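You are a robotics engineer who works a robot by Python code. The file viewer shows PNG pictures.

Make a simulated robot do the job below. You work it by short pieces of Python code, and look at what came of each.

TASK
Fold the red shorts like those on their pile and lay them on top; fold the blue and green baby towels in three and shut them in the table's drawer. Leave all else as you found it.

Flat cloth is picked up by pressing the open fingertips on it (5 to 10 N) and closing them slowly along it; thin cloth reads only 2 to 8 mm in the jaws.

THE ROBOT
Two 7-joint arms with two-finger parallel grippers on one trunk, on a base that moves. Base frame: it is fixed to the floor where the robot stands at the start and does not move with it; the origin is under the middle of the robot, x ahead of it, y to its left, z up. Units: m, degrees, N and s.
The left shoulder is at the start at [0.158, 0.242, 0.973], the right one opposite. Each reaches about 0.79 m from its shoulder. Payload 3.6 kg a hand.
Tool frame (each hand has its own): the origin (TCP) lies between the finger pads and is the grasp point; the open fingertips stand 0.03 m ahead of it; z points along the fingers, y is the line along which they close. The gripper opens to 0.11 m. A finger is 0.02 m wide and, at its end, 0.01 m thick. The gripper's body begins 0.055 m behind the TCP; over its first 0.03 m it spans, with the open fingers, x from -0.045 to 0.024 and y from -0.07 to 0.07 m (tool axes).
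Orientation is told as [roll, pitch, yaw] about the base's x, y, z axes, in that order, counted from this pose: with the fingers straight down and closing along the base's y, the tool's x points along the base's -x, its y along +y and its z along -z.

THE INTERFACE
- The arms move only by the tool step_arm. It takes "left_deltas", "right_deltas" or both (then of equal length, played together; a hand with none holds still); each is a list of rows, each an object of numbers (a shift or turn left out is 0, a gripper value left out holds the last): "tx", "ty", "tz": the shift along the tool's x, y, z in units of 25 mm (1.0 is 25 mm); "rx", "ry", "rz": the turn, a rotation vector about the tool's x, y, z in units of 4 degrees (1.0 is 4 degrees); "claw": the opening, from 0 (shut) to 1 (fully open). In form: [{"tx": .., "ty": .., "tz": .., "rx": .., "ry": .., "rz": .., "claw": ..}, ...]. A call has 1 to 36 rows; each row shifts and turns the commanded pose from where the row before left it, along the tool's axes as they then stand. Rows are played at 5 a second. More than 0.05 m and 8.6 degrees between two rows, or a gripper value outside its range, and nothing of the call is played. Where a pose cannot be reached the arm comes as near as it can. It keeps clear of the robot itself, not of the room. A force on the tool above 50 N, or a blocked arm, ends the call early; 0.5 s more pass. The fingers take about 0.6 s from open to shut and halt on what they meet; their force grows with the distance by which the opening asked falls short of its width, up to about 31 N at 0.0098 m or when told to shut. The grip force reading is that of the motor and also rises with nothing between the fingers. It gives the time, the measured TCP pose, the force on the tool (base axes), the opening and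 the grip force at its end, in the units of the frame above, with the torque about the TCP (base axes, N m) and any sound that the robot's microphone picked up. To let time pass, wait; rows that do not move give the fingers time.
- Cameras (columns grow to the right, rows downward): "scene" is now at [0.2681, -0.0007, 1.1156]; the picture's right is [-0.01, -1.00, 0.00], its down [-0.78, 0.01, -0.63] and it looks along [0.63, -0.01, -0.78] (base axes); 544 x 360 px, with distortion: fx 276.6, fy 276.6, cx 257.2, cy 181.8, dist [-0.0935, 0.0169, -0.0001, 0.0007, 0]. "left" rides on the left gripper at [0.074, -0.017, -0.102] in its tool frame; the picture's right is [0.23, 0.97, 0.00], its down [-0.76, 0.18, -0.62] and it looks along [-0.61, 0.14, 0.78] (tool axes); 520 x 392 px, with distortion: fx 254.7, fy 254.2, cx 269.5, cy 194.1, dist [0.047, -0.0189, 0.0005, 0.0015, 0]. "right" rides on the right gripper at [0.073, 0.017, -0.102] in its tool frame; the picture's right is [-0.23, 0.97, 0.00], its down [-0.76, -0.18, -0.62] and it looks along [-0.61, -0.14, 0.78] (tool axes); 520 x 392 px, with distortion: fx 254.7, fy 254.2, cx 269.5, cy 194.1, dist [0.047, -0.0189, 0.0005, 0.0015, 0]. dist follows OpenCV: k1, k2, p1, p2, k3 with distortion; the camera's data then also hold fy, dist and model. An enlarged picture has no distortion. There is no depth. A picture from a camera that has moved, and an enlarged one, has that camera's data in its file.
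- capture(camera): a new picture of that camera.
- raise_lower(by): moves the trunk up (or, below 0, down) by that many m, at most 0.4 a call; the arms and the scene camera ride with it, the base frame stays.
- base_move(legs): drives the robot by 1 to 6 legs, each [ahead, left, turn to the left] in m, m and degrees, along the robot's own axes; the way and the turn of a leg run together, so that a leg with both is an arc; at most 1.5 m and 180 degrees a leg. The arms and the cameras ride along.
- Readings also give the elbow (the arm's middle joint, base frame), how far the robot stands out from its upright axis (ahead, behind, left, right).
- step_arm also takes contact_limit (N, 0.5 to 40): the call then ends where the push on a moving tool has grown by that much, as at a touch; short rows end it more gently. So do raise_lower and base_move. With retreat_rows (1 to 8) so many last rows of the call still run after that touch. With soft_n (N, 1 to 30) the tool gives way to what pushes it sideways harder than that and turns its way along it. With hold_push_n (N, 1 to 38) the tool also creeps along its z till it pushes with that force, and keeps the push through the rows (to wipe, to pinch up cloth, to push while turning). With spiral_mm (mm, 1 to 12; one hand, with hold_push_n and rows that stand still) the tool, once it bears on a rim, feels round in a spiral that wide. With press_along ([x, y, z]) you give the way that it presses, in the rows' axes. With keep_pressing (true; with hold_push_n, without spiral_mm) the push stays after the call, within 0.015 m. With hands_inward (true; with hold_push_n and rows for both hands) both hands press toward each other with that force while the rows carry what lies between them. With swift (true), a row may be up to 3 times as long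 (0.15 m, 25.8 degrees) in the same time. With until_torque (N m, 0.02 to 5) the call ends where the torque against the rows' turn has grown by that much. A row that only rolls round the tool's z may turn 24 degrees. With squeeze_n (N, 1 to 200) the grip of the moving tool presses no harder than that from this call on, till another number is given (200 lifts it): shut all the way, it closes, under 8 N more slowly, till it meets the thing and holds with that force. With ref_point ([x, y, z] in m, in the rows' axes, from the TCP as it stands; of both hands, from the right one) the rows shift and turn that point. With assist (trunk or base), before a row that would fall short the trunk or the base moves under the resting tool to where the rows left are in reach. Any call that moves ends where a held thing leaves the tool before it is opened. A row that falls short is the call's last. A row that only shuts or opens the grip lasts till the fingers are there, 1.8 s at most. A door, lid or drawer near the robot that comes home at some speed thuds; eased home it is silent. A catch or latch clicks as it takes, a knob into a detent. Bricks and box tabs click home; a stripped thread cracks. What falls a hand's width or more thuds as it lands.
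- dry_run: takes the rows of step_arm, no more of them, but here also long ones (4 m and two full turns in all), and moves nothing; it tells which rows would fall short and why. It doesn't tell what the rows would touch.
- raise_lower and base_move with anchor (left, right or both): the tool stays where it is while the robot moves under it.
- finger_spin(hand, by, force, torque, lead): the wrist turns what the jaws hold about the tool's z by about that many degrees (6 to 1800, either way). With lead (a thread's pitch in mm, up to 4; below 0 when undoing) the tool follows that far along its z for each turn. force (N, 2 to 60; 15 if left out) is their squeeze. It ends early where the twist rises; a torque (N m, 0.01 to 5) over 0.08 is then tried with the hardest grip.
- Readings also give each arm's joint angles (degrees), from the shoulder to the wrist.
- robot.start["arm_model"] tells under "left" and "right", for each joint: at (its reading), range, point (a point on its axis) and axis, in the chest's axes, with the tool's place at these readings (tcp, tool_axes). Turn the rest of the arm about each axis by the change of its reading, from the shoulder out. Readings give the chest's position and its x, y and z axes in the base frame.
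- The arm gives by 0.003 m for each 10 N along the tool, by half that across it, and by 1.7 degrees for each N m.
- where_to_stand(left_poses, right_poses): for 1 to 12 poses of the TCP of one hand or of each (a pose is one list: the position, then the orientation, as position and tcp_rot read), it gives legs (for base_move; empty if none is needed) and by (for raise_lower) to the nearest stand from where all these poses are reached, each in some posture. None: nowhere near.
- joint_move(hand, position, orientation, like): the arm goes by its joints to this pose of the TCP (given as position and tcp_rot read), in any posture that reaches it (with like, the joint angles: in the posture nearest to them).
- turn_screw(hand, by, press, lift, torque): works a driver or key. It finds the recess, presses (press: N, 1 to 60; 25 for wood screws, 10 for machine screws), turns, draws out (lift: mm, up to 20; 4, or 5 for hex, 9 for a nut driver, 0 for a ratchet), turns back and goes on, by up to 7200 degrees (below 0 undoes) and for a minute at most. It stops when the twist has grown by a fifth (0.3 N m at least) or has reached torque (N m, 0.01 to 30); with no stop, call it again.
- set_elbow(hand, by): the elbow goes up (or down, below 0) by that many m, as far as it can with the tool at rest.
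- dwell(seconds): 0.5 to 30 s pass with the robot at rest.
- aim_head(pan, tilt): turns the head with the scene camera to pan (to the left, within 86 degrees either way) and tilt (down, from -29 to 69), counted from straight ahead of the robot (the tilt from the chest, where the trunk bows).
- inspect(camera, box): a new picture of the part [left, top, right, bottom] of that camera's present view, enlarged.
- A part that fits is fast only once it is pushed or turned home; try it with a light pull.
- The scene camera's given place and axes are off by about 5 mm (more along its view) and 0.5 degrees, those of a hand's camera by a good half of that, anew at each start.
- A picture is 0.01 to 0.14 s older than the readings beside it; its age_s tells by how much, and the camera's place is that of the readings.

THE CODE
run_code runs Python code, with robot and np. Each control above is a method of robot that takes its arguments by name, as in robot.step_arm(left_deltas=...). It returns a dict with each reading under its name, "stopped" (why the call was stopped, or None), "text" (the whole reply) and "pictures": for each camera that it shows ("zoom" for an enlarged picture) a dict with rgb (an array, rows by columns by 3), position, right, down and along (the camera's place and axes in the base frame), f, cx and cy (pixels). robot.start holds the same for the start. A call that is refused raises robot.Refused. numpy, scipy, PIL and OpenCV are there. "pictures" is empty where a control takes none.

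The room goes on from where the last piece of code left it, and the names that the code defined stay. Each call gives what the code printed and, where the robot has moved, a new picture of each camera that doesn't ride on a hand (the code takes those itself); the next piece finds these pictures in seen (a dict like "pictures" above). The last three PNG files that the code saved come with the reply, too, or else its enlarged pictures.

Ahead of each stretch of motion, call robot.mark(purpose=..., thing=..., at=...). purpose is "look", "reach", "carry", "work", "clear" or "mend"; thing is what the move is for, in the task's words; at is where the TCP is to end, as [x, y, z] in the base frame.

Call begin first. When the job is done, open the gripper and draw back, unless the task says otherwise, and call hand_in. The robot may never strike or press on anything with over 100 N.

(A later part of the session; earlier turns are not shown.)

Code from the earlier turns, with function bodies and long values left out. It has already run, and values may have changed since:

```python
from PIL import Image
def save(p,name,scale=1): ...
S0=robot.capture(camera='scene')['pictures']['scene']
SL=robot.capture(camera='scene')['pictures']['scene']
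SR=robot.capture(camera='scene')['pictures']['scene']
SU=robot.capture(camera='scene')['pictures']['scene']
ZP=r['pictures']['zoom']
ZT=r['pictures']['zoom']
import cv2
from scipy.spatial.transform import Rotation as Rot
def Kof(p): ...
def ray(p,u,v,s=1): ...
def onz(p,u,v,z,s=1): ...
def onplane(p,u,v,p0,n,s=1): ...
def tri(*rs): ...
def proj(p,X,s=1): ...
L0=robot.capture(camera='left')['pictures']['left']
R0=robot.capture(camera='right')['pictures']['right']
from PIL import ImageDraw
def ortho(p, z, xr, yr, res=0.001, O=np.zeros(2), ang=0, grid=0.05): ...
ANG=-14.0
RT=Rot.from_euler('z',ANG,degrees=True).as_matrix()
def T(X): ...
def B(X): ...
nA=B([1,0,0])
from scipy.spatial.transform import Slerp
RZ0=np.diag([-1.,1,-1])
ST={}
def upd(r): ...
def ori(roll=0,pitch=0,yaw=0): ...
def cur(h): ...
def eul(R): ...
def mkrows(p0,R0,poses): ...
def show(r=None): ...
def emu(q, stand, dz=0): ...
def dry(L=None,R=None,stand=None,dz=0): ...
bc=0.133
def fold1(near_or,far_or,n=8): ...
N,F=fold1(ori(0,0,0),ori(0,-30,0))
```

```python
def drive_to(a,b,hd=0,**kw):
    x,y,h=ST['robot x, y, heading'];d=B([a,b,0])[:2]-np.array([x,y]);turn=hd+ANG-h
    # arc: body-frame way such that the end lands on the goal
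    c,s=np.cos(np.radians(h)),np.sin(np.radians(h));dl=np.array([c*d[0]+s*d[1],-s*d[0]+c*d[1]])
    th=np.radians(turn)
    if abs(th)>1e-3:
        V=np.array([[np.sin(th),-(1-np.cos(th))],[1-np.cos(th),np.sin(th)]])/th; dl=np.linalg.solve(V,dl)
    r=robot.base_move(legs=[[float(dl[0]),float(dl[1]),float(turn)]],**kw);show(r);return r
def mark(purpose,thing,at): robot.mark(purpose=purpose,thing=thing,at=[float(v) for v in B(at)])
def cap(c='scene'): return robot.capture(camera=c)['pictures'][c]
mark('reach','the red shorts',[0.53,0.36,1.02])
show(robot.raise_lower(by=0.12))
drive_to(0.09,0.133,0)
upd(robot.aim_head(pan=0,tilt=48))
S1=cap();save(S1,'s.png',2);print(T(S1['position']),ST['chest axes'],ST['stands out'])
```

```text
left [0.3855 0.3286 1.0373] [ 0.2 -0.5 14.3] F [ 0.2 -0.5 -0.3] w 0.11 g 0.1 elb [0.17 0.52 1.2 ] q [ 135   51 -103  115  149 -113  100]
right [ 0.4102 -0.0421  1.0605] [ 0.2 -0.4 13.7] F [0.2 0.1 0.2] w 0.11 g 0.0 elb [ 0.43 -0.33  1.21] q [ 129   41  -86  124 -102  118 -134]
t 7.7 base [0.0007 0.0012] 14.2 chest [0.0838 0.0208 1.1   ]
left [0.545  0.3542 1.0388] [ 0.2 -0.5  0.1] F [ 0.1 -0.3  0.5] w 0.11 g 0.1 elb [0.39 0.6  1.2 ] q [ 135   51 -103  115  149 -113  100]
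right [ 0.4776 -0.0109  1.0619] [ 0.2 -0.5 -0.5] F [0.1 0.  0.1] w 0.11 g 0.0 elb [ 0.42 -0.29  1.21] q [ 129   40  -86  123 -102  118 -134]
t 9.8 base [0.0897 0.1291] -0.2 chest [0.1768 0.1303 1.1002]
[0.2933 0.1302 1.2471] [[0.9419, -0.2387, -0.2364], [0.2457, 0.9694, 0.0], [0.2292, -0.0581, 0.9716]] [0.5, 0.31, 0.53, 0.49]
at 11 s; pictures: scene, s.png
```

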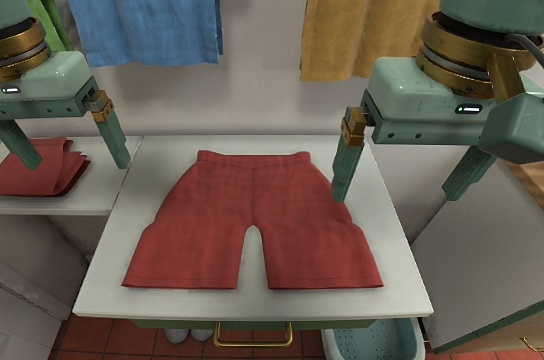

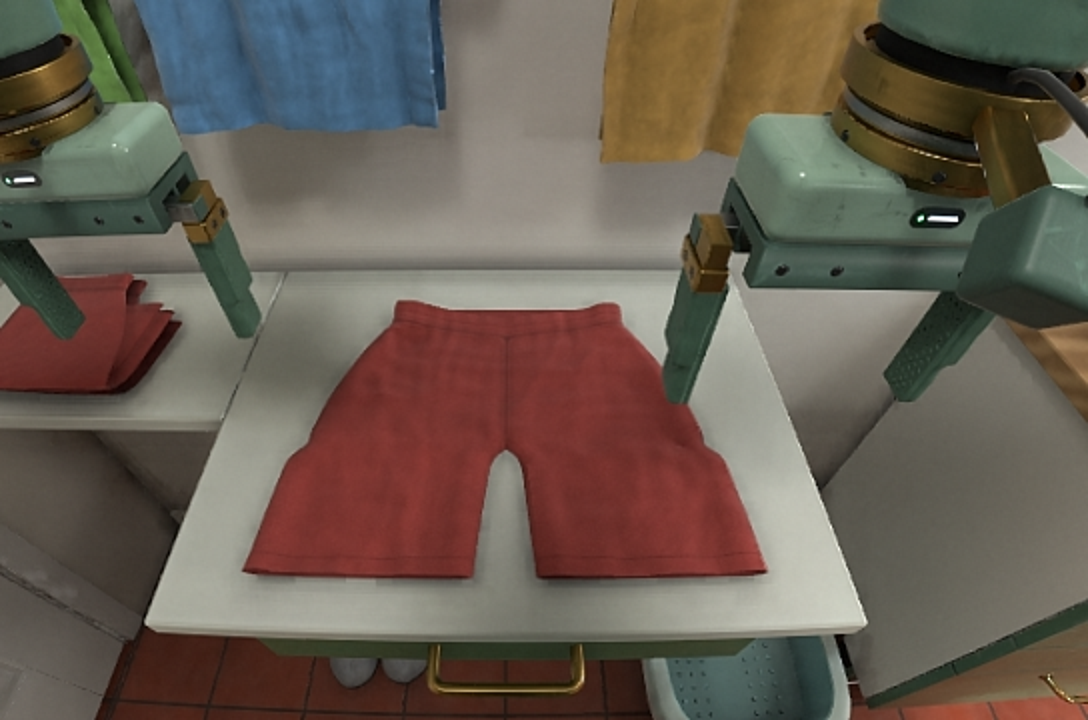

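```python
def tr(*a):
    X,e=tri(*a);return T(X),e
print('NL',tr(ray(S0,106,385,2),ray(S1,145,624,2)))
print('NR',tr(ray(S0,929,566,2),ray(S1,867,624,2)))
print('hemL',tr(ray(S0,211,350,2),ray(S1,243,571,2)))
print('hemR',tr(ray(S0,808,474,2),ray(S1,767,572,2)))
print('crotch',tr(ray(S0,524,291,2),ray(S1,506,449,2)))
print('waistL',tr(ray(S0,448,136,2),ray(S1,398,301,2)))
print('seamb',tr(ray(S0,345,105,2),ray(S1,285,274,2),ray(SU,407,627,2)))
print('blueBL',tr(ray(S1,183,133,2),ray(SU,357,468,2),ray(SL,910,146,2)))
print('blueBR',tr(ray(S1,437,127,2),ray(SU,571,493,2)))
print('blueBR back',tr(ray(S1,446,110,2),ray(SU,583,481,2)))
print('yellowBL',tr(ray(S1,601,161,2),ray(SU,735,546,2)))
print('handle',tr(ray(S0,390,528,2),ray(S1,434,686,2)),tr(ray(S0,546,566,2),ray(S1,578,686,2)),tr(ray(S0,399,488,2),ray(S1,435,648,2)))
ZP1=robot.inspect(camera='scene',box=[0,125,110,205])['pictures']['zoom'];save(ZP1,'z1.png',2)
ortho(S1,0.80,(0.35,0.9),(-0.2,0.75),res=0.0008,ang=ANG).save('o1.png')
L1=cap('left');R1=cap('right')
Image.fromarray(np.hstack([L1['rgb'][::-1,::-1],R1['rgb'][::-1,::-1]])).save('h.png')
```

```text
NL (array([0.4249, 0.4381, 0.7806]), [0.0008, 0.0008])
NR (array([ 0.4201, -0.159 ,  0.7881]), [0.0009, 0.0009])
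hemL (array([0.4678, 0.3587, 0.7955]), [0.0011, 0.0011])
hemR (array([ 0.4645, -0.0834,  0.796 ]), [0.0009, 0.0009])
crotch (array([0.5969, 0.1372, 0.7864]), [0.0004, 0.0004])
waistL (array([0.792 , 0.2672, 0.8092]), [0.0006, 0.0006])
seamb (array([0.8637, 0.4292, 0.7919]), [0.0037, 0.0036, 0.0063])
blueBL (array([0.7734, 0.4288, 1.0278]), [0.0053, 0.0054, 0.005])
blueBR (array([0.8408, 0.2075, 0.9992]), [0.0012, 0.0012])
blueBR back (array([0.8671, 0.2   , 1.0057]), [0.0013, 0.0013])
yellowBL (array([0.8383, 0.0379, 0.9621]), [0.0019, 0.0019])
handle (array([0.4031, 0.2025, 0.6912]), [0.0012, 0.0012]) (array([0.3994, 0.0738, 0.704 ]), [0.0001, 0.0001]) (array([0.4319, 0.2023, 0.707 ]), [0.0007, 0.0007])
at 11 s; pictures: z1.png, o1.png, h.png
```

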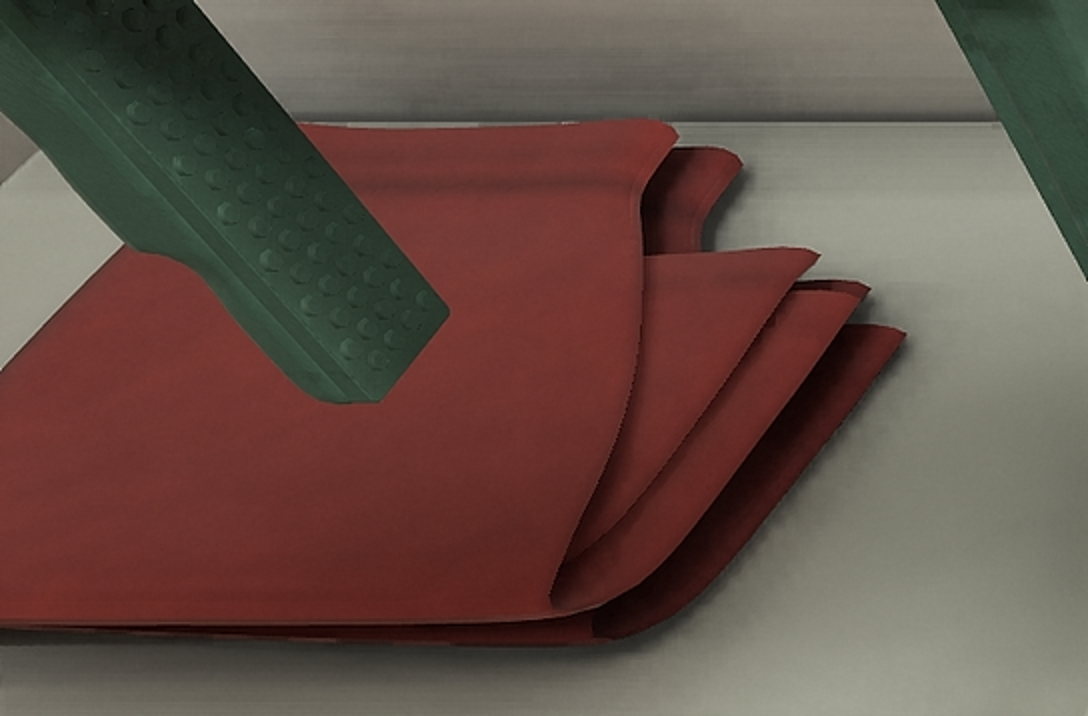

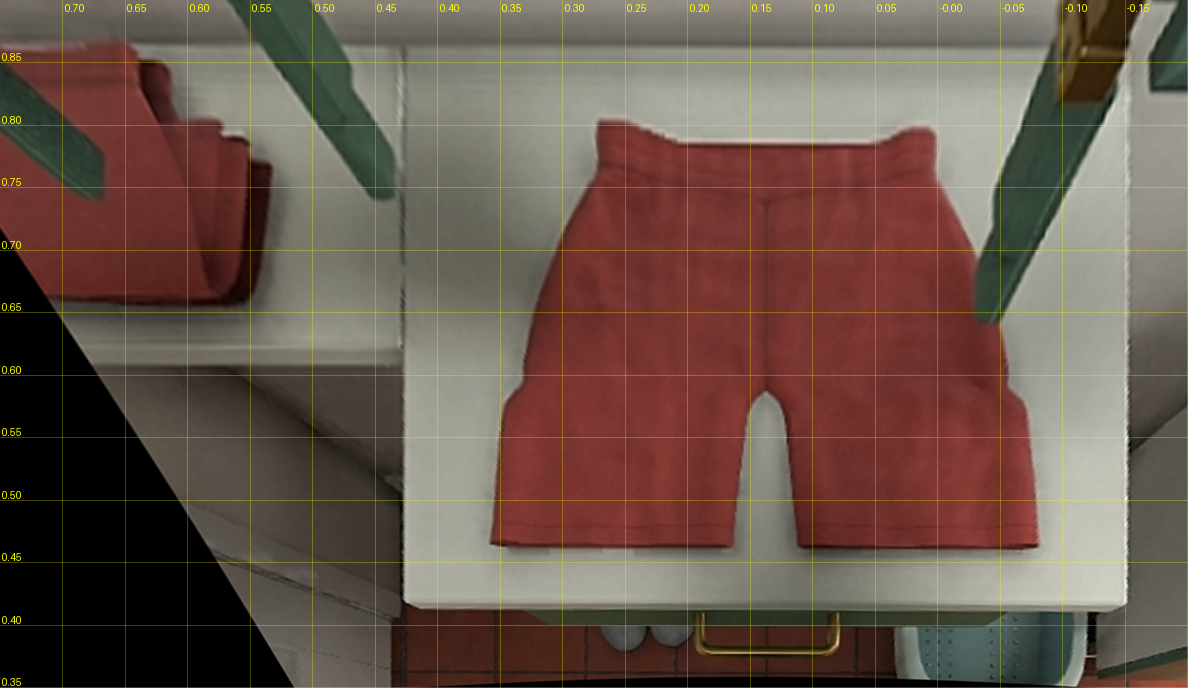

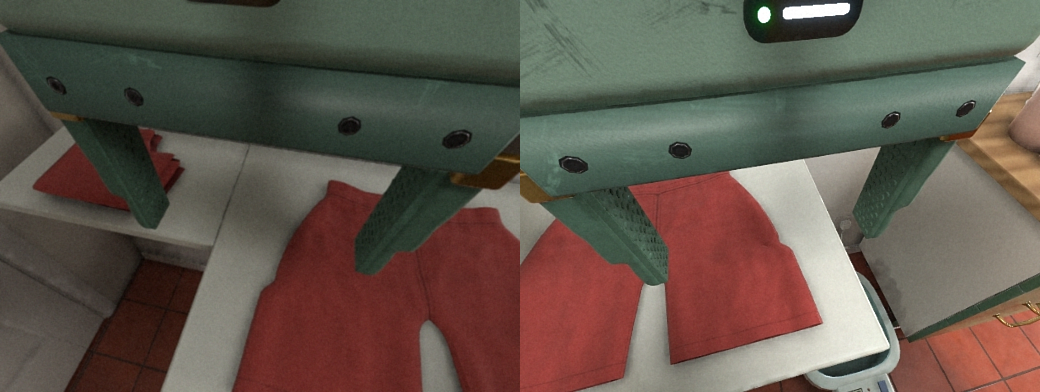

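```python
AM=robot.start['arm_model']
def fk(h,q):
    m=AM[h];Rm=np.eye(3);t=np.zeros(3);pts=[];axs=[]
    for i in range(7):
        p=Rm@np.array(m['point'][i])+t;ax=Rm@np.array(m['axis'][i]);ax/=np.linalg.norm(ax)
        pts.append(p);axs.append(ax)
        Ri=Rot.from_rotvec(ax*np.radians(q[i]-m['at'][i])).as_matrix()
        Rm=Ri@Rm;t=Ri@(t-p)+p
    tcp=Rm@np.array(m['tcp'])+t;Rt=Rm@np.array(m['tool_axes']).T
    C=np.array(ST['chest axes']).T;c=np.array(ST['chest position'])
    f=lambda v:T(C@v+c);g=lambda v:T(C@v)
    return f(tcp),RT.T@C@Rt,np.array([f(p) for p in pts]),np.array([g(a) for a in axs])
def ik(h,q,p,R,it=60):
    q=np.array(q,float);rg=np.array(AM[h]['range'])
    for _ in range(it):
        t,Rt,pts,axs=fk(h,q);e=np.r_[np.array(p)-t,0.2*Rot.from_matrix(R@Rt.T).as_rotvec()]
        if np.linalg.norm(e)<2e-4:break
        J=np.array([np.r_[np.cross(axs[i],t-pts[i]),0.2*axs[i]] for i in range(7)]).T
        dq=J.T@np.linalg.solve(J@J.T+1e-4*np.eye(6),e);dq*=min(1,0.2/np.abs(dq).max())
        q=np.clip(q+np.degrees(dq),rg[:,0],rg[:,1])
    return q,np.linalg.norm(e)
def spheres(h,q):
    t,R,pts,_=fk(h,q);S=[]
    for a,b,r in[(pts[1],pts[3],0.055),(pts[3],pts[5],0.048),(pts[5],t-0.10*R[:,2],0.048)]:
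        for s in np.linspace(0,1,8):S.append(np.r_[a+(b-a)*s,r])
    for y in(-0.045,0,0.045):S.append(np.r_[t+R@[-0.01,y,-0.085],0.037])
    S.append(np.r_[t+R@[0.08,-0.017 if h=='left' else .017,-0.115],0.028])
    for z in(-0.04,-0.01,0.02):S.append(np.r_[t+R@[0,0,z],0.018])
    return np.array(S)
def simul(L=None,R=None,verbose=True):
    q={h:np.array(ST[h+'_joint angles']) for h in('left','right')}
    n=len(L if L is not None else R)
    for i in range(n):
        er=[]
        for h,P in(('left',L),('right',R)):
            if P is not None: q[h],e=ik(h,q[h],P[i][0],P[i][1]);er.append(round(e,3))
        A,Bb=spheres('left',q['left']),spheres('right',q['right'])
        D=np.linalg.norm(A[:,None,:3]-Bb[None,:,:3],axis=2)-A[:,None,3]-Bb[None,:,3]
        k=np.unravel_index(D.argmin(),D.shape)
        if verbose:print(i,er,'gap %.3f'%D.min(),tuple(int(v) for v in k),'amax %.2f %.2f'%((A[:,0]+A[:,3]).max(),(Bb[:,0]+Bb[:,3]).max()),q['left'].round().astype(int),q['right'].round().astype(int))
for h in('left','right'):
    t,R,pts,_=fk(h,ST[h+'_joint angles']);print(t,eul(R),pts[3],pts[5])
bc=0.1375
N,F=fold1(ori(0,0,0),ori(0,-25,0))
print(dry(N,F));simul(N,F)
print('swap');print(dry(F,N));simul(F,N)
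for n,(u,v) in dict(hL=(243,571),hR=(767,572),hLi=(472,578),hRi=(537,578),cr=(506,449),wm=(507,311),seam=(507,338),l1=(392,324),l2=(365,352),r1=(622,325),r2=(648,355),NL=(145,624),NR=(867,624),back=(500,270)).items():print(n,T(onz(S1,u,v,0.793,2)))
print(T(onz(R1,519-(823-520),391-322,0.793)),T(onz(R1,519-(672-520),391-363,0.793)))
```

```text
[0.545  0.3553 1.0391] [ 0.1781 -0.5525  0.1491] [0.387  0.5971 1.2036] [0.5431 0.3546 1.229 ]
[ 0.4773 -0.0102  1.062 ] [ 0.1705 -0.4528 -0.5249] [ 0.4245 -0.2923  1.2085] [ 0.4758 -0.0108  1.2521]
every row is in reach
0 [np.float64(0.0), np.float64(0.026)] gap 0.067 (24, 27) amax 0.53 0.77 [ 107   54 -109  132  107  -91  106] [  95  -23 -100   30 -133   79 -141]
1 [np.float64(0.0), np.float64(0.0)] gap 0.057 (24, 27) amax 0.53 0.76 [ 116   51 -106  133  120  -96  110] [ 100  -20  -99   39 -133   83 -139]
2 [np.float64(0.0), np.float64(0.0)] gap 0.058 (24, 13) amax 0.53 0.76 [ 123   42 -103  131  130  -97  115] [ 104  -12  -99   51 -132   87 -137]
3 [np.float64(0.0), np.float64(0.0)] gap 0.045 (24, 13) amax 0.53 0.76 [ 127   29 -100  124  137  -96  120] [ 107   -4  -98   63 -132   89 -136]
4 [np.float64(0.0), np.float64(0.0)] gap 0.033 (24, 12) amax 0.54 0.76 [127  15 -98 113 139 -95 124] [ 109    6  -98   73 -133   89 -135]
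5 [np.float64(0.0), np.float64(0.0)] gap 0.021 (24, 12) amax 0.54 0.76 [126   1 -98 100 139 -95 125] [ 108   14  -99   80 -133   87 -135]
6 [np.float64(0.0), np.float64(0.0)] gap 0.016 (20, 12) amax 0.54 0.76 [ 121  -11 -100   87  136  -94  124] [ 107   20 -100   85 -134   85 -135]
7 [np.float64(0.0), np.float64(0.0)] gap 0.003 (17, 11) amax 0.53 0.76 [ 114  -20 -103   76  131  -92  121] [ 104   24 -101   87 -136   81 -135]
8 [np.float64(0.008), np.float64(0.0)] gap -0.004 (15, 11) amax 0.54 0.76 [ 103  -23 -104   69  122  -92  120] [ 100   25 -102   86 -138   78 -133]
swap
right hand would fall short: row 1 (row 1: joint 2 at its end (1 is at the shoulder); short by 0.011 m and 0.0 degrees; another posture of the arm reaches the last pose; with assist the robot looks for a place from which the rows are in reach)
0 [np.float64(0.0), np.float64(0.03)] gap -0.014 (12, 15) amax 0.76 0.56 [ 98  28 -99  87  85 -79  90] [  97  -23  -98   65 -123  100 -119]
1 [np.float64(0.0), np.float64(0.0)] gap 0.002 (11, 17) amax 0.76 0.53 [102  27 -98  88  89 -83  91] [ 105  -22  -94   72 -121  105 -119]
2 [np.float64(0.0), np.float64(0.0)] gap 0.013 (11, 26) amax 0.76 0.55 [105  23 -98  87  94 -86  93] [ 110  -14  -89   83 -119  109 -118]
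3 [np.float64(0.0), np.float64(0.0)] gap 0.020 (12, 26) amax 0.76 0.56 [107  17 -97  82  97 -89  96] [ 113   -2  -87   97 -117  112 -118]
4 [np.float64(0.0), np.float64(0.0)] gap 0.033 (12, 26) amax 0.76 0.56 [108   9 -97  76  99 -90  97] [ 114   12  -85  111 -115  114 -119]
5 [np.float64(0.0), np.float64(0.0)] gap 0.046 (13, 26) amax 0.76 0.54 [106   0 -97  67  98 -90  97] [ 113   27  -86  122 -116  113 -122]
6 [np.float64(0.0), np.float64(0.0)] gap 0.060 (13, 26) amax 0.76 0.53 [104  -9 -97  56  97 -88  95] [ 110   40  -90  129 -119  110 -127]
7 [np.float64(0.0), np.float64(0.0)] gap 0.057 (27, 26) amax 0.76 0.53 [100 -16 -98  46  94 -85  92] [ 105   49  -95  132 -124  105 -130]
8 [np.float64(0.0), np.float64(0.0)] gap 0.051 (27, 26) amax 0.76 0.53 [  96  -20 -100   38   91  -80   88] [  99   52 -100  131 -131   98 -130]
hL [0.4678 0.3606 0.793 ]
hR [ 0.4655 -0.0838  0.793 ]
hLi [0.4648 0.165  0.793 ]
hRi [0.4647 0.1111 0.793 ]
cr [0.5923 0.1374 0.793 ]
wm [0.7905 0.1373 0.793 ]
seam [0.7444 0.1371 0.793 ]
l1 [0.7688 0.2742 0.793 ]
l2 [0.7231 0.2985 0.793 ]
r1 [0.7655 0.0008 0.793 ]
r2 [ 0.7167 -0.0222  0.793 ]
NL [0.4206 0.4302 0.793 ]
NR [ 0.4189 -0.1549  0.793 ]
back [0.8701 0.1469 0.793 ]
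[ 0.4701 -0.0795  0.793 ] [0.4719 0.1139 0.793 ]
at 11 s; pictures: scene
```

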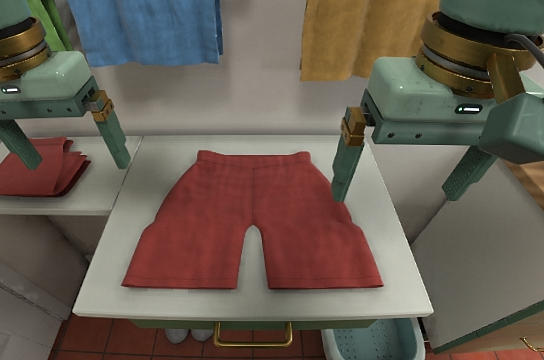

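```python
def fold1(np_,fp,nr,fr,ny=0,fy=0,n=8):
    N=[];F=[]
    for th in np.linspace(0,180,n+1):
        c,s=np.cos(np.radians(th)),np.sin(np.radians(th));u=th/180
        N.append(([0.49,bc+0.205*c,0.825+0.16*s],ori(nr*u,np_,ny*u)));F.append(([0.76,bc+0.122*c,0.82+0.095*s],ori(fr*u,fp,fy*u)))
    return N,F
for stand in [None,(0.13,0.129,0)]:
  for args in [(0,-30,0,25),(-15,-30,0,25),(-15,-35,0,30,0,15)]:
    N,F=fold1(*args,n=4)
    print(stand,args,dry(N,F,stand))
    if stand: N=[emu(q,stand) for q in N];F=[emu(q,stand) for q in F]
    simul(N,F)
```

```text
None (0, -30, 0, 25) right hand would fall short: row 1 (row 1: joint 2 at its end (1 is at the shoulder); short by 0.015 m and 1.0 degrees; another posture of the arm reaches the last pose; with assist the robot looks for a place from which the rows are in reach)
0 [np.float64(0.0), np.float64(0.089)] gap 0.132 (24, 27) amax 0.54 0.82 [ 105   54 -109  130  105  -90  105] [  91  -23  -97   16 -136   71 -144]
1 [np.float64(0.0), np.float64(0.0)] gap 0.074 (24, 13) amax 0.54 0.79 [ 122   43 -103  130  130  -98  114] [ 100  -10  -95   51 -136   77 -137]
2 [np.float64(0.0), np.float64(0.0)] gap 0.053 (24, 13) amax 0.54 0.79 [127  15 -98 112 139 -96 123] [ 102   11  -91   73 -134   75 -137]
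3 [np.float64(0.0), np.float64(0.0)] gap 0.022 (24, 12) amax 0.54 0.79 [ 120  -12 -100   85  136  -94  123] [  96   27  -87   83 -129   65 -143]
4 [np.float64(0.015), np.float64(0.0)] gap 0.023 (18, 12) amax 0.55 0.79 [  99  -23 -102   66  119  -95  120] [  85   33  -84   80 -122   52 -151]
None (-15, -30, 0, 25) right hand would fall short: row 1 (row 1: joint 2 at its end (1 is at the shoulder); short by 0.015 m and 1.0 degrees; another posture of the arm reaches the last pose; with assist the robot looks for a place from which the rows are in reach)
0 [np.float64(0.0), np.float64(0.089)] gap 0.145 (24, 12) amax 0.51 0.82 [ 103   57 -111  140   84  -91  116] [  91  -23  -97   16 -136   71 -144]
1 [np.float64(0.0), np.float64(0.0)] gap 0.091 (24, 13) amax 0.51 0.79 [ 122   44 -102  140  113  -98  126] [ 100  -10  -95   51 -136   77 -137]
2 [np.float64(0.0), np.float64(0.0)] gap 0.072 (24, 12) amax 0.54 0.79 [128  14 -97 121 125 -98 136] [ 102   11  -91   73 -134   75 -137]
3 [np.float64(0.0), np.float64(0.0)] gap 0.037 (24, 11) amax 0.54 0.79 [121 -13 -99  94 121 -96 136] [  96   27  -87   83 -129   65 -143]
4 [np.float64(0.016), np.float64(0.0)] gap 0.041 (24, 11) amax 0.53 0.79 [  98  -23 -102   75  103 -100  134] [  85   33  -84   80 -122   52 -151]
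None (-15, -35, 0, 30, 0, 15) right hand would fall short: row 1, 5 (row 1: joint 2 at its end (1 is at the shoulder); short by 0.006 m and 0.0 degrees; another posture of the arm reaches the last pose; with assist the robot looks for a place from which the rows are in reach)
0 [np.float64(0.0), np.float64(0.043)] gap 0.113 (24, 13) amax 0.51 0.81 [ 103   57 -111  140   84  -91  116] [  91  -23  -99   25 -143   70 -135]
1 [np.float64(0.0), np.float64(0.0)] gap 0.091 (24, 14) amax 0.51 0.79 [ 122   44 -102  140  113  -98  126] [ 100   -6  -95   59 -140   72 -133]
2 [np.float64(0.0), np.float64(0.0)] gap 0.079 (24, 13) amax 0.54 0.79 [128  14 -97 121 125 -98 136] [ 100   15  -90   78 -133   66 -141]
3 [np.float64(0.0), np.float64(0.0)] gap 0.050 (24, 11) amax 0.54 0.79 [121 -13 -99  94 121 -96 136] [  93   31  -85   83 -118   55 -160]
4 [np.float64(0.016), np.float64(0.059)] gap 0.053 (24, 11) amax 0.53 0.79 [  98  -23 -102   75  103 -100  134] [  87   33  -88   73  -90   44 -172]
(0.13, 0.129, 0) (0, -30, 0, 25) every row is in reach
0 [np.float64(0.0), np.float64(0.0)] gap 0.073 (24, 27) amax 0.50 0.75 [ 105   56 -111  139  102  -91  111] [  96  -19 -104   45 -138   78 -128]
1 [np.float64(0.0), np.float64(0.0)] gap 0.083 (24, 14) amax 0.50 0.75 [ 123   44 -103  138  129  -96  121] [ 104   -5 -100   67 -136   79 -125]
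2 [np.float64(0.0), np.float64(0.0)] gap 0.066 (24, 13) amax 0.53 0.75 [129  14 -97 119 139 -93 129] [ 105   15  -96   86 -135   75 -126]
3 [np.float64(0.0), np.float64(0.0)] gap 0.040 (24, 12) amax 0.54 0.75 [122 -13 -99  92 135 -92 129] [ 100   32  -94   95 -131   64 -132]
4 [np.float64(0.016), np.float64(0.0)] gap 0.039 (17, 12) amax 0.53 0.75 [  99  -23 -102   74  117  -95  128] [  89   38  -92   92 -126   49 -138]
(0.13, 0.129, 0) (-15, -30, 0, 25) left hand would fall short: row 1, 2, 3, 5 (row 1: joint 4 at its end (1 is at the shoulder); short by 0.053 m and 4.0 degrees; the last pose is in reach with the trunk moved by 0.05 m; with assist the robot looks for a place from which the rows are in reach)
0 [np.float64(0.027), np.float64(0.0)] gap 0.075 (24, 27) amax 0.50 0.75 [ 103   58 -114  144   81  -94  124] [  96  -19 -104   45 -138   78 -128]
1 [np.float64(0.023), np.float64(0.0)] gap 0.083 (24, 14) amax 0.50 0.75 [ 123   43 -102  144  114  -99  135] [ 104   -5 -100   67 -136   79 -125]
2 [np.float64(0.0), np.float64(0.0)] gap 0.086 (24, 13) amax 0.53 0.75 [130  12 -95 127 127 -97 144] [ 105   15  -96   86 -135   75 -126]
3 [np.float64(0.0), np.float64(0.0)] gap 0.059 (24, 12) amax 0.53 0.75 [123 -15 -98 100 122 -96 143] [ 100   32  -94   95 -131   64 -132]
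4 [np.float64(0.024), np.float64(0.0)] gap 0.059 (24, 12) amax 0.52 0.75 [  95  -23 -100   82  102 -106  143] [  89   38  -92   92 -126   49 -138]
(0.13, 0.129, 0) (-15, -35, 0, 30, 0, 15) left hand would fall short: row 1, 2, 3, 5 (row 1: joint 4 at its end (1 is at the shoulder); short by 0.053 m and 4.0 degrees; the last pose is in reach with the trunk moved by 0.05 m; with assist the robot looks for a place from which the rows are in reach)
right hand would fall short: row 5 (row 5: joint 7 at its end (1 is at the shoulder); short by 0.005 m and 1.0 degrees; another posture of the arm reaches the last pose; with assist the robot looks for a place from which the rows are in reach)
0 [np.float64(0.027), np.float64(0.0)] gap 0.072 (24, 27) amax 0.50 0.75 [ 103   58 -114  144   81  -94  124] [  96  -18 -106   50 -144   77 -121]
1 [np.float64(0.023), np.float64(0.0)] gap 0.077 (24, 15) amax 0.50 0.75 [ 123   43 -102  144  114  -99  135] [ 103   -2 -100   73 -141   74 -122]
2 [np.float64(0.0), np.float64(0.0)] gap 0.091 (24, 14) amax 0.53 0.75 [130  12 -95 127 127 -97 144] [ 104   19  -96   90 -135   66 -130]
3 [np.float64(0.0), np.float64(0.0)] gap 0.068 (24, 12) amax 0.53 0.75 [123 -15 -98 100 122 -96 143] [  97   36  -93   95 -121   52 -147]
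4 [np.float64(0.024), np.float64(0.015)] gap 0.073 (24, 12) amax 0.52 0.75 [  95  -23 -100   82  102 -106  143] [  91   40  -97   86  -92   36 -172]
at 11 s; pictures: scene
```

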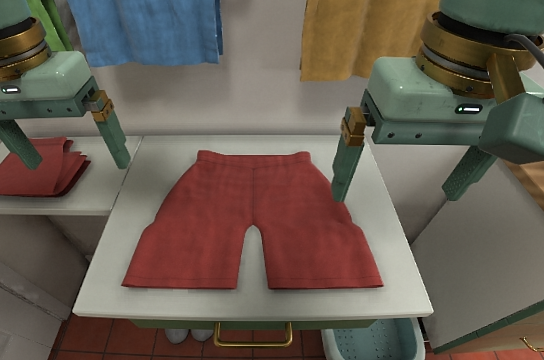

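```python
save(R1,'r.png',2)
ortho(R1,0.12,(0.1,0.8),(-0.6,0.3),ang=ANG).save('o1.png')
```

```text
at 11 s; pictures: r.png, o1.png
```

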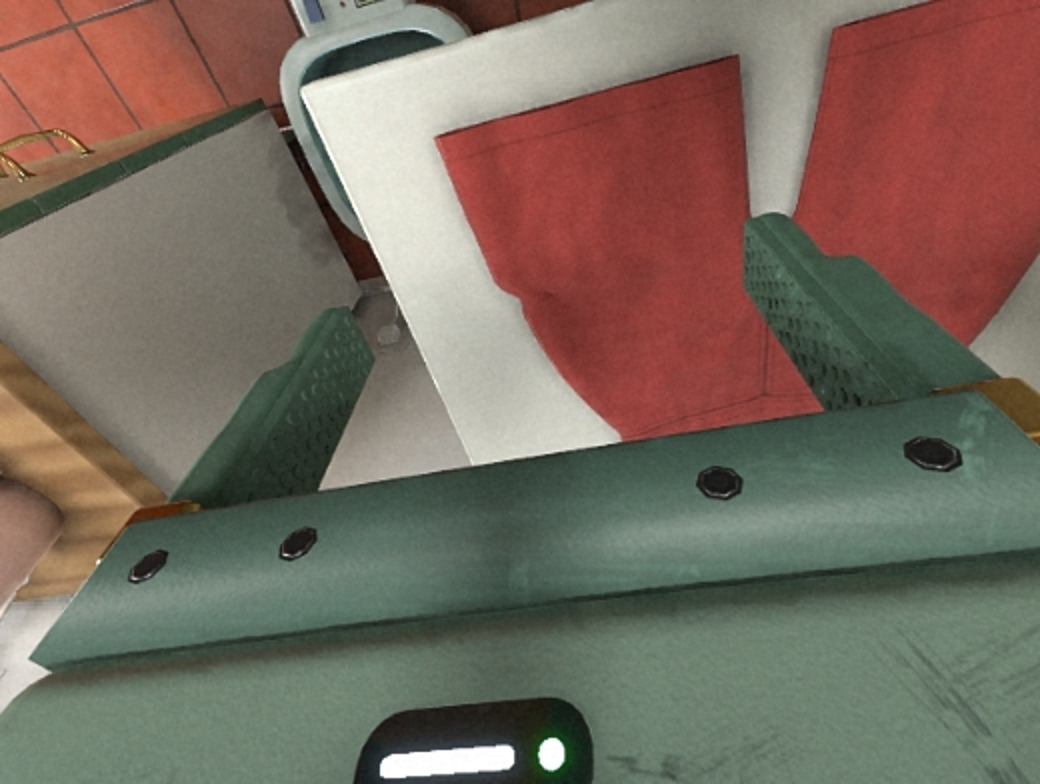

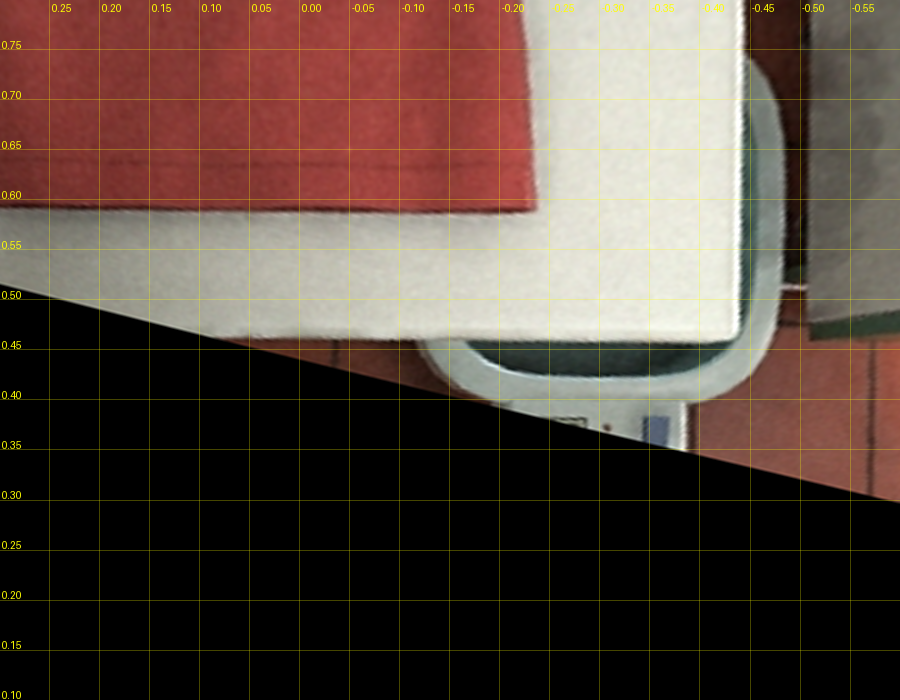

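```python
from scipy.interpolate import PchipInterpolator
def tipp(p,R,w=None): return (np.array(p,float)-0.03*R[:,2],R,w)   # pose from the fingertip point
def tip(h):
    p,R=cur(h);return p+0.03*R[:,2]
def plan(L=None,R=None,v=0.035,wv=7.0,n=None,ease=True):
    W={h:P for h,P in(('left',L),('right',R)) if P is not None}
    K={}
    for h,P in W.items():
        p,Rm=cur(h);w=ST[h+'_gripper_width'];ws=[w];has=False
        for q in P:
            if len(q)>2 and q[2] is not None: w=q[2];has=True
            ws.append(w)
        K[h]=(np.array([p]+[q[0] for q in P],float),Rot.from_matrix([Rm]+[q[1] for q in P]),np.array(ws),has)
    m=len(next(iter(W.values())))
    dt=np.full(m,0.3)
    for h,(p,r,ws,has) in K.items():
        dt=np.maximum(dt,np.linalg.norm(np.diff(p,axis=0),axis=1)/v)
        dt=np.maximum(dt,np.degrees((r[:-1].inv()*r[1:]).magnitude())/wv)
    t=np.r_[0,np.cumsum(dt)]
    N=n or int(np.ceil(t[-1]*(1.15 if ease else 1)))+(1 if ease else 0)
    while True:
        u=np.arange(1,N+1)/N
        if ease: u=u-0.35*np.sin(2*np.pi*u)/(2*np.pi)
        tt=np.clip(u*t[-1],0,t[-1]);out={};ok=True
        for h,(p,r,ws,has) in K.items():
            pp=PchipInterpolator(t,p)(tt) if m>1 else p[0]+np.outer(tt/t[-1],p[1]-p[0])
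            rr=Slerp(t,r)(tt);w=np.interp(tt,t,ws)
            out[h]=[(pp[i],rr[i].as_matrix(),w[i] if has else None) for i in range(N)]
            for d in mkrows(*cur(h),out[h]):
                if np.linalg.norm([d['tx'],d['ty'],d['tz']])>1.96 or np.linalg.norm([d['rx'],d['ry'],d['rz']])>2.1: ok=False
        if ok:return out
        N+=1
def play(out,tail=0,**kw):
    rows={h+'_deltas':mkrows(*cur(h),P)+[{}]*0+[dict(tx=0.0)]*tail for h,P in out.items()}
    N=len(next(iter(rows.values())));k=int(np.ceil(N/36));sz=int(np.ceil(N/k))
    for i in range(0,N,sz):
        r=robot.step_arm(**{h:v[i:i+sz] for h,v in rows.items()},**kw);upd(r)
        if r['stopped']:break
    show(r);return r
def go(L=None,R=None,v=0.035,wv=7.0,n=None,ease=True,tail=0,check=True,**kw):
    out=plan(L,R,v,wv,n,ease)
    if check:
        st=max(1,int(np.ceil(len(next(iter(out.values())))/36)))
        sub={h:P[::-1][::st][::-1] for h,P in out.items()}
        t=dry(sub.get('left'),sub.get('right'))
        if 'every row is in reach' not in t: print('DRY:',t);raise RuntimeError('dry')
    return play(out,tail,**kw)
def hands(name='h.png',s=1.0):
    global LL,RR
    LL=cap('left');RR=cap('right')
    im=Image.fromarray(np.hstack([LL['rgb'][::-1,::-1],RR['rgb'][::-1,::-1]]))
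    im.resize((int(im.width*s),int(im.height*s)),Image.BICUBIC).save(name)
mark('reach','the red shorts',[0.49,0.342,0.87])
drive_to(0.128,0.131,0)
oN=ori(0,0,0);oF=ori(0,-30,0)
print(dry([tipp([0.49,0.342,0.84],oN)],[tipp([0.70,0.15,0.90],ori(0,-20,0)),][:1]))
go(L=[tipp([0.51,0.36,0.93],oN,0.07),tipp([0.49,0.342,0.835],oN,0.04)],R=[tipp([0.68,0.12,0.94],ori(0,-20,0),0.07),tipp([0.765,0.252,0.84],oF,0.04)])
hands(s=1.4);S=cap();save(S,'s.png',2)
```

```text
left [0.5829 0.3571 1.038 ] [ 0.2 -0.5  0.3] F [ 0.4 -0.1  0.3] w 0.11 g 0.1 elb [0.42 0.6  1.2 ] q [ 135   51 -103  115  149 -113  100]
right [ 0.5166 -0.0082  1.0615] [ 0.2 -0.4 -0.4] F [ 0.1 -0.1  0. ] w 0.11 g 0.0 elb [ 0.46 -0.29  1.21] q [ 129   40  -86  123 -102  118 -134]
t 12.8 base [0.1296 0.1288] -0.1 chest [0.2155 0.1324 1.1001]
every row is in reach
  > left joints allow a turn about the tool's z of: [320.0, -60.0]
  > right joints allow a turn about the tool's z of: [310.0, -50.0]
left [0.4896 0.342  0.8657] [ 0.   0.1 -0.1] F [0.  0.  0.2] w 0.04 g 0.1 elb [0.43 0.62 1.12] q [ 113   56 -110  140  112  -94  112]
right [0.7497 0.2517 0.8661] [ -0.3 -30.1  -0.1] F [ 0.1 -0.4  0.3] w 0.04 g 0.1 elb [ 0.53 -0.    1.08] q [ 103  -15 -103   55 -138   84 -126]
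t 16.4 base [0.1296 0.1288] -0.1 chest [0.2151 0.1324 1.0999]
at 16 s; pictures: scene, h.png, s.png
```

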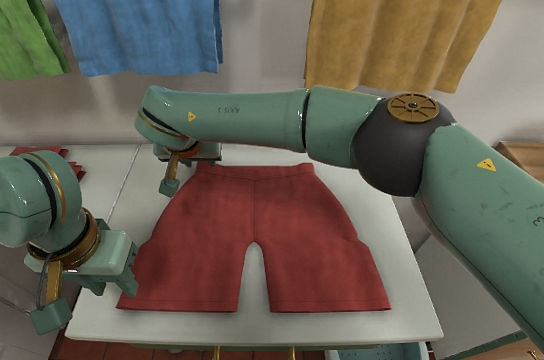

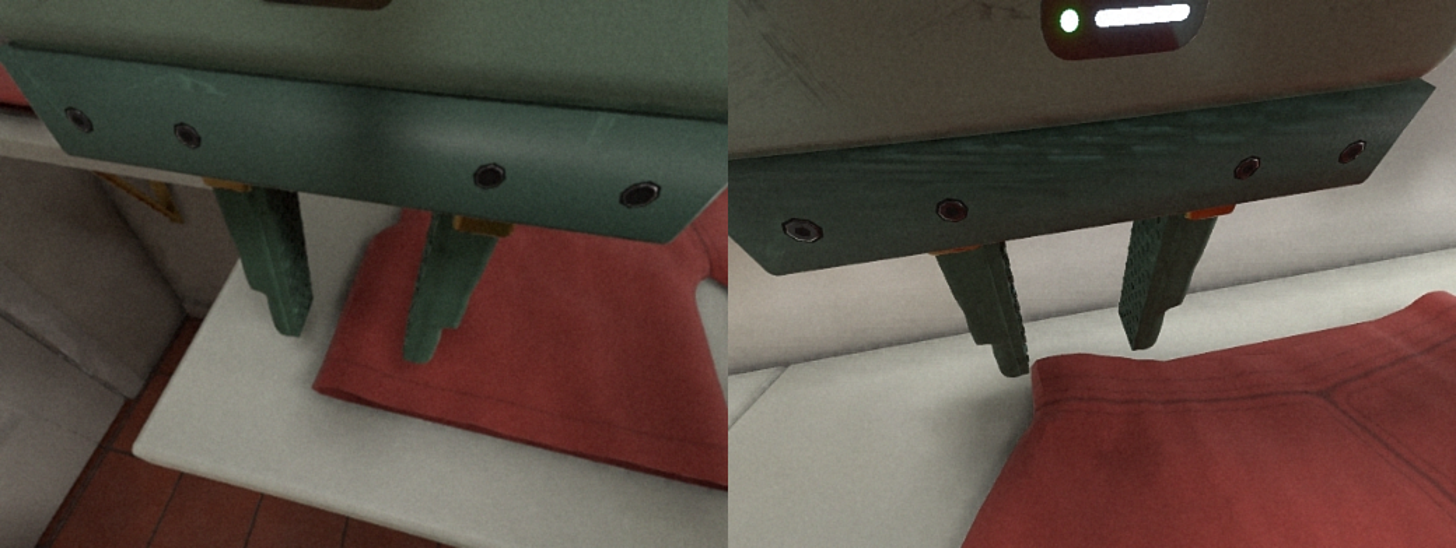

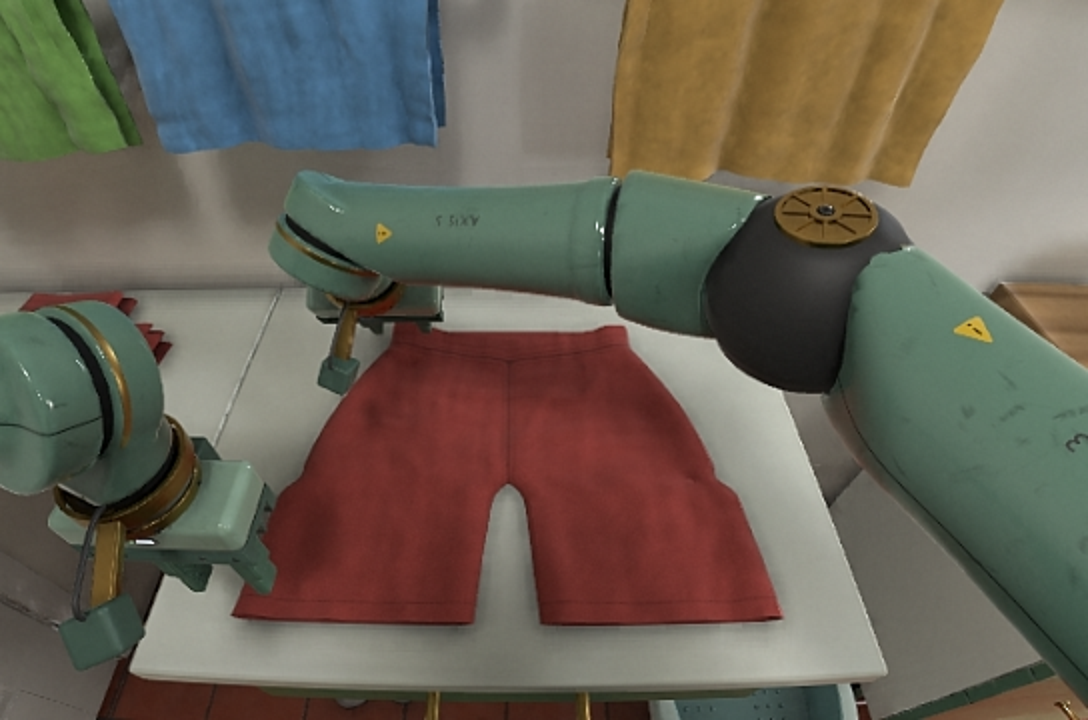

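```python
def hr(side,u,v,s=1.4):   # ray from the flipped side-by-side picture
    p=LL if side=='l' else RR
    u=(u+0.5)/s-0.5;v=(v+0.5)/s-0.5
    if side=='r':u-=520
    return ray(p,519-u,391-v)
def rz(r,z): o,w=r;return T(o+w*(z-o[2])/w[2])
print('hemL',tr(hr('l',312,389),ray(S,232,615,2),ray(S0,211,350,2)))
print('NL',tr(hr('l',132,450),ray(S,129,668,2),ray(S0,106,385,2)))
print('waist seam mid',tr(hr('r',1324,394),ray(S,510,361,2)))
print('waistL',tr(hr('r',1033,358),ray(S,395,324,2),ray(S1,398,301,2)))
for z in(0.79,0.80,0.81):print(z,rz(hr('l',312,389),z),rz(hr('l',335,330),z),rz(hr('r',1033,360),z),rz(hr('r',1034,410),z),rz(hr('r',1324,394),z))
print('fingers', T(onz(LL,*proj(LL,B(tip('left')+[0,0.025,0]))[0],0.835)), (np.array([519,391])-proj(LL,B(tip('left')+[0,0.025,0]))[0])*1.4,(np.array([519+520,391])-proj(RR,B(tip('right')+[0,0.025,0]))[0])*1.4)
print('blueBL',tr(ray(S,168,153,2),ray(S1,183,133,2),ray(SU,357,468,2)))
print('blueBR',tr(ray(S,435,146,2),ray(S1,437,127,2),ray(SU,571,493,2)))
print('greenBR',tr(ray(S,131,151,2),ray(SU,331,461,2)),tr(ray(S,142,145,2),ray(SU,345,462,2)))
```

```text
hemL (array([0.4708, 0.3584, 0.7962]), [0.0057, 0.0037, 0.0022])
NL (array([0.4313, 0.4446, 0.7716]), [0.0059, 0.0032, 0.0029])
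waist seam mid (array([0.7536, 0.1363, 0.7842]), [0.0003, 0.0003])
waistL (array([0.7941, 0.2702, 0.8078]), [0.0041, 0.0026, 0.002])
0.79 [0.4789 0.3588 0.79  ] [0.5146 0.356  0.79  ] [0.8246 0.2735 0.79  ] [0.7811 0.2767 0.79  ] [0.748  0.1424 0.79  ]
0.8 [0.4754 0.3569 0.8   ] [0.5091 0.3543 0.8   ] [0.8096 0.2733 0.8   ] [0.7695 0.2762 0.8   ] [0.739  0.1525 0.8   ]
0.81 [0.4719 0.355  0.81  ] [0.5036 0.3525 0.81  ] [0.7946 0.273  0.81  ] [0.7579 0.2757 0.81  ] [0.73   0.1626 0.81  ]
fingers [0.4899 0.3672 0.835 ] [292.1602 321.1524] [1019.2468  341.0379]
blueBL (array([0.8233, 0.4654, 1.0077]), [0.0005, 0.003, 0.0025])
blueBR (array([0.837 , 0.207 , 1.0004]), [0.0007, 0.0016, 0.0009])
greenBR (array([0.8186, 0.5006, 1.0129]), [0.0013, 0.0013]) (array([0.8631, 0.516 , 0.9985]), [0.001, 0.001])
at 16 s; pictures: none, as the robot has not moved
```

```python
mark('reach','the red shorts',[0.495,0.339,0.815])
go(L=[tipp([0.495,0.339,0.805],oN)],R=[tipp([0.774,0.255,0.81],oF)])
r=go(L=[tipp([0.495,0.339,0.765],oN)],R=[tipp([0.774,0.255,0.77],oF)],v=0.004,ease=False,contact_limit=4)
print(tip('left'),tip('right'))
hands(s=1.4)
```

```text
> left joints allow a turn about the tool's z of: [290.0, -60.0]
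  > right joints allow a turn about the tool's z of: [310.0, -50.0]
left [0.4949 0.3395 0.8339] [-0.  -0.1 -0.1] F [0.1 0.5 0. ] w 0.04 g 0.0 elb [0.44 0.61 1.1 ] q [ 107   55 -111  138  105  -91  111]
right [0.7592 0.2556 0.836 ] [  0.3 -30.1   0.1] F [ 0.1 -0.4  0.3] w 0.04 g 0.1 elb [0.52 0.01 1.06] q [  98  -17 -104   49 -138   79 -127]
t 17.6 base [0.1296 0.1288] -0.1 chest [0.2152 0.1325 1.0999]
STOPPED: stopped in row 6 (right hand): the force on the tool changed by as much as was asked; the commanded pose now lies on the row's line, as far along as the tool got
  > left joints allow a turn about the tool's z of: [280.0, -60.0]
  > right joints allow a turn about the tool's z of: [310.0, -50.0]
  > stopped in row 6 (right hand): the force on the tool changed by as much as was asked; the commanded pose now lies on the row's line, as far along as the tool got
left [0.4947 0.3388 0.8178] [ 0.  -0.2 -0.1] F [ 0.3 -0.2  0.3] w 0.04 g 0.1 elb [0.44 0.61 1.09] q [ 104   54 -112  137  101  -90  111]
right [0.7591 0.2556 0.8209] [  0.3 -30.2   0.1] F [-0.2 -0.3  1.4] w 0.04 g 0.7 elb [0.52 0.01 1.05] q [  96  -18 -105   47 -138   77 -127]
t 19.4 base [0.1296 0.1288] -0.1 chest [0.215  0.1326 1.0999]
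[0.4948 0.3388 0.7878] [0.7742 0.2558 0.795 ]
at 19 s; pictures: scene, h.png
```

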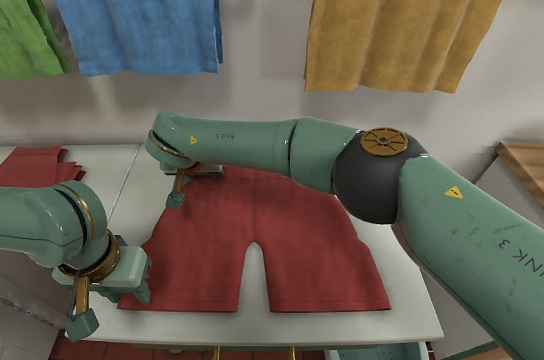

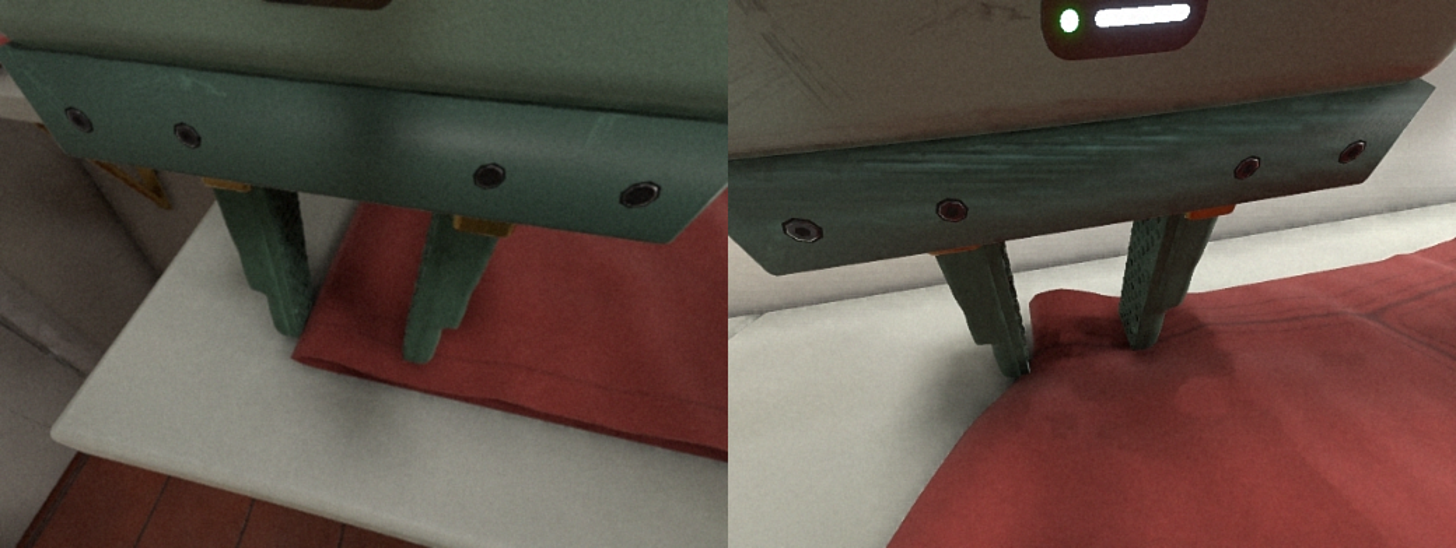

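```python
mark('work','the red shorts',[0.495,0.328,0.815])
def pinch(hs,w0,shift=0.0,n=8,F=6,pre=4,**kw):
    a={}
    for h in hs:
        sh=shift[h] if isinstance(shift,dict) else shift
        a[h+'_deltas']=[dict(tx=0.0)]*pre+[dict(ty=sh/n/0.025,claw=w0*(1-(i+1)/n)/0.11) for i in range(n)]+[dict(claw=0.0)]*2
    r=robot.step_arm(hold_push_n=F,**a,**kw);show(r);return r
pinch(['left','right'],0.04,-0.013,pre=5)
print(tip('left'),tip('right'))
hands(s=1.4)
```

```text
> left joints allow a turn about the tool's z of: [290.0, -60.0]
  > right joints allow a turn about the tool's z of: [310.0, -50.0]
left [0.4948 0.326  0.8128] [-0.  -0.5  0.1] F [1.2 0.3 5.5] w 0.0047 g 18.4 elb [0.45 0.6  1.08] q [ 104   52 -112  136  100  -90  114]
right [0.7593 0.2438 0.8207] [  0.4 -30.1   0.2] F [-0.8  2.2  7.1] w 0.0074 g 4.7 elb [ 0.53 -0.    1.05] q [  97  -15 -105   51 -138   77 -125]
t 22.6 base [0.1297 0.1288] -0.1 chest [0.2148 0.1324 1.0998]
[0.4951 0.326  0.7828] [0.7743 0.2441 0.7947]
at 23 s; pictures: scene, h.png
```

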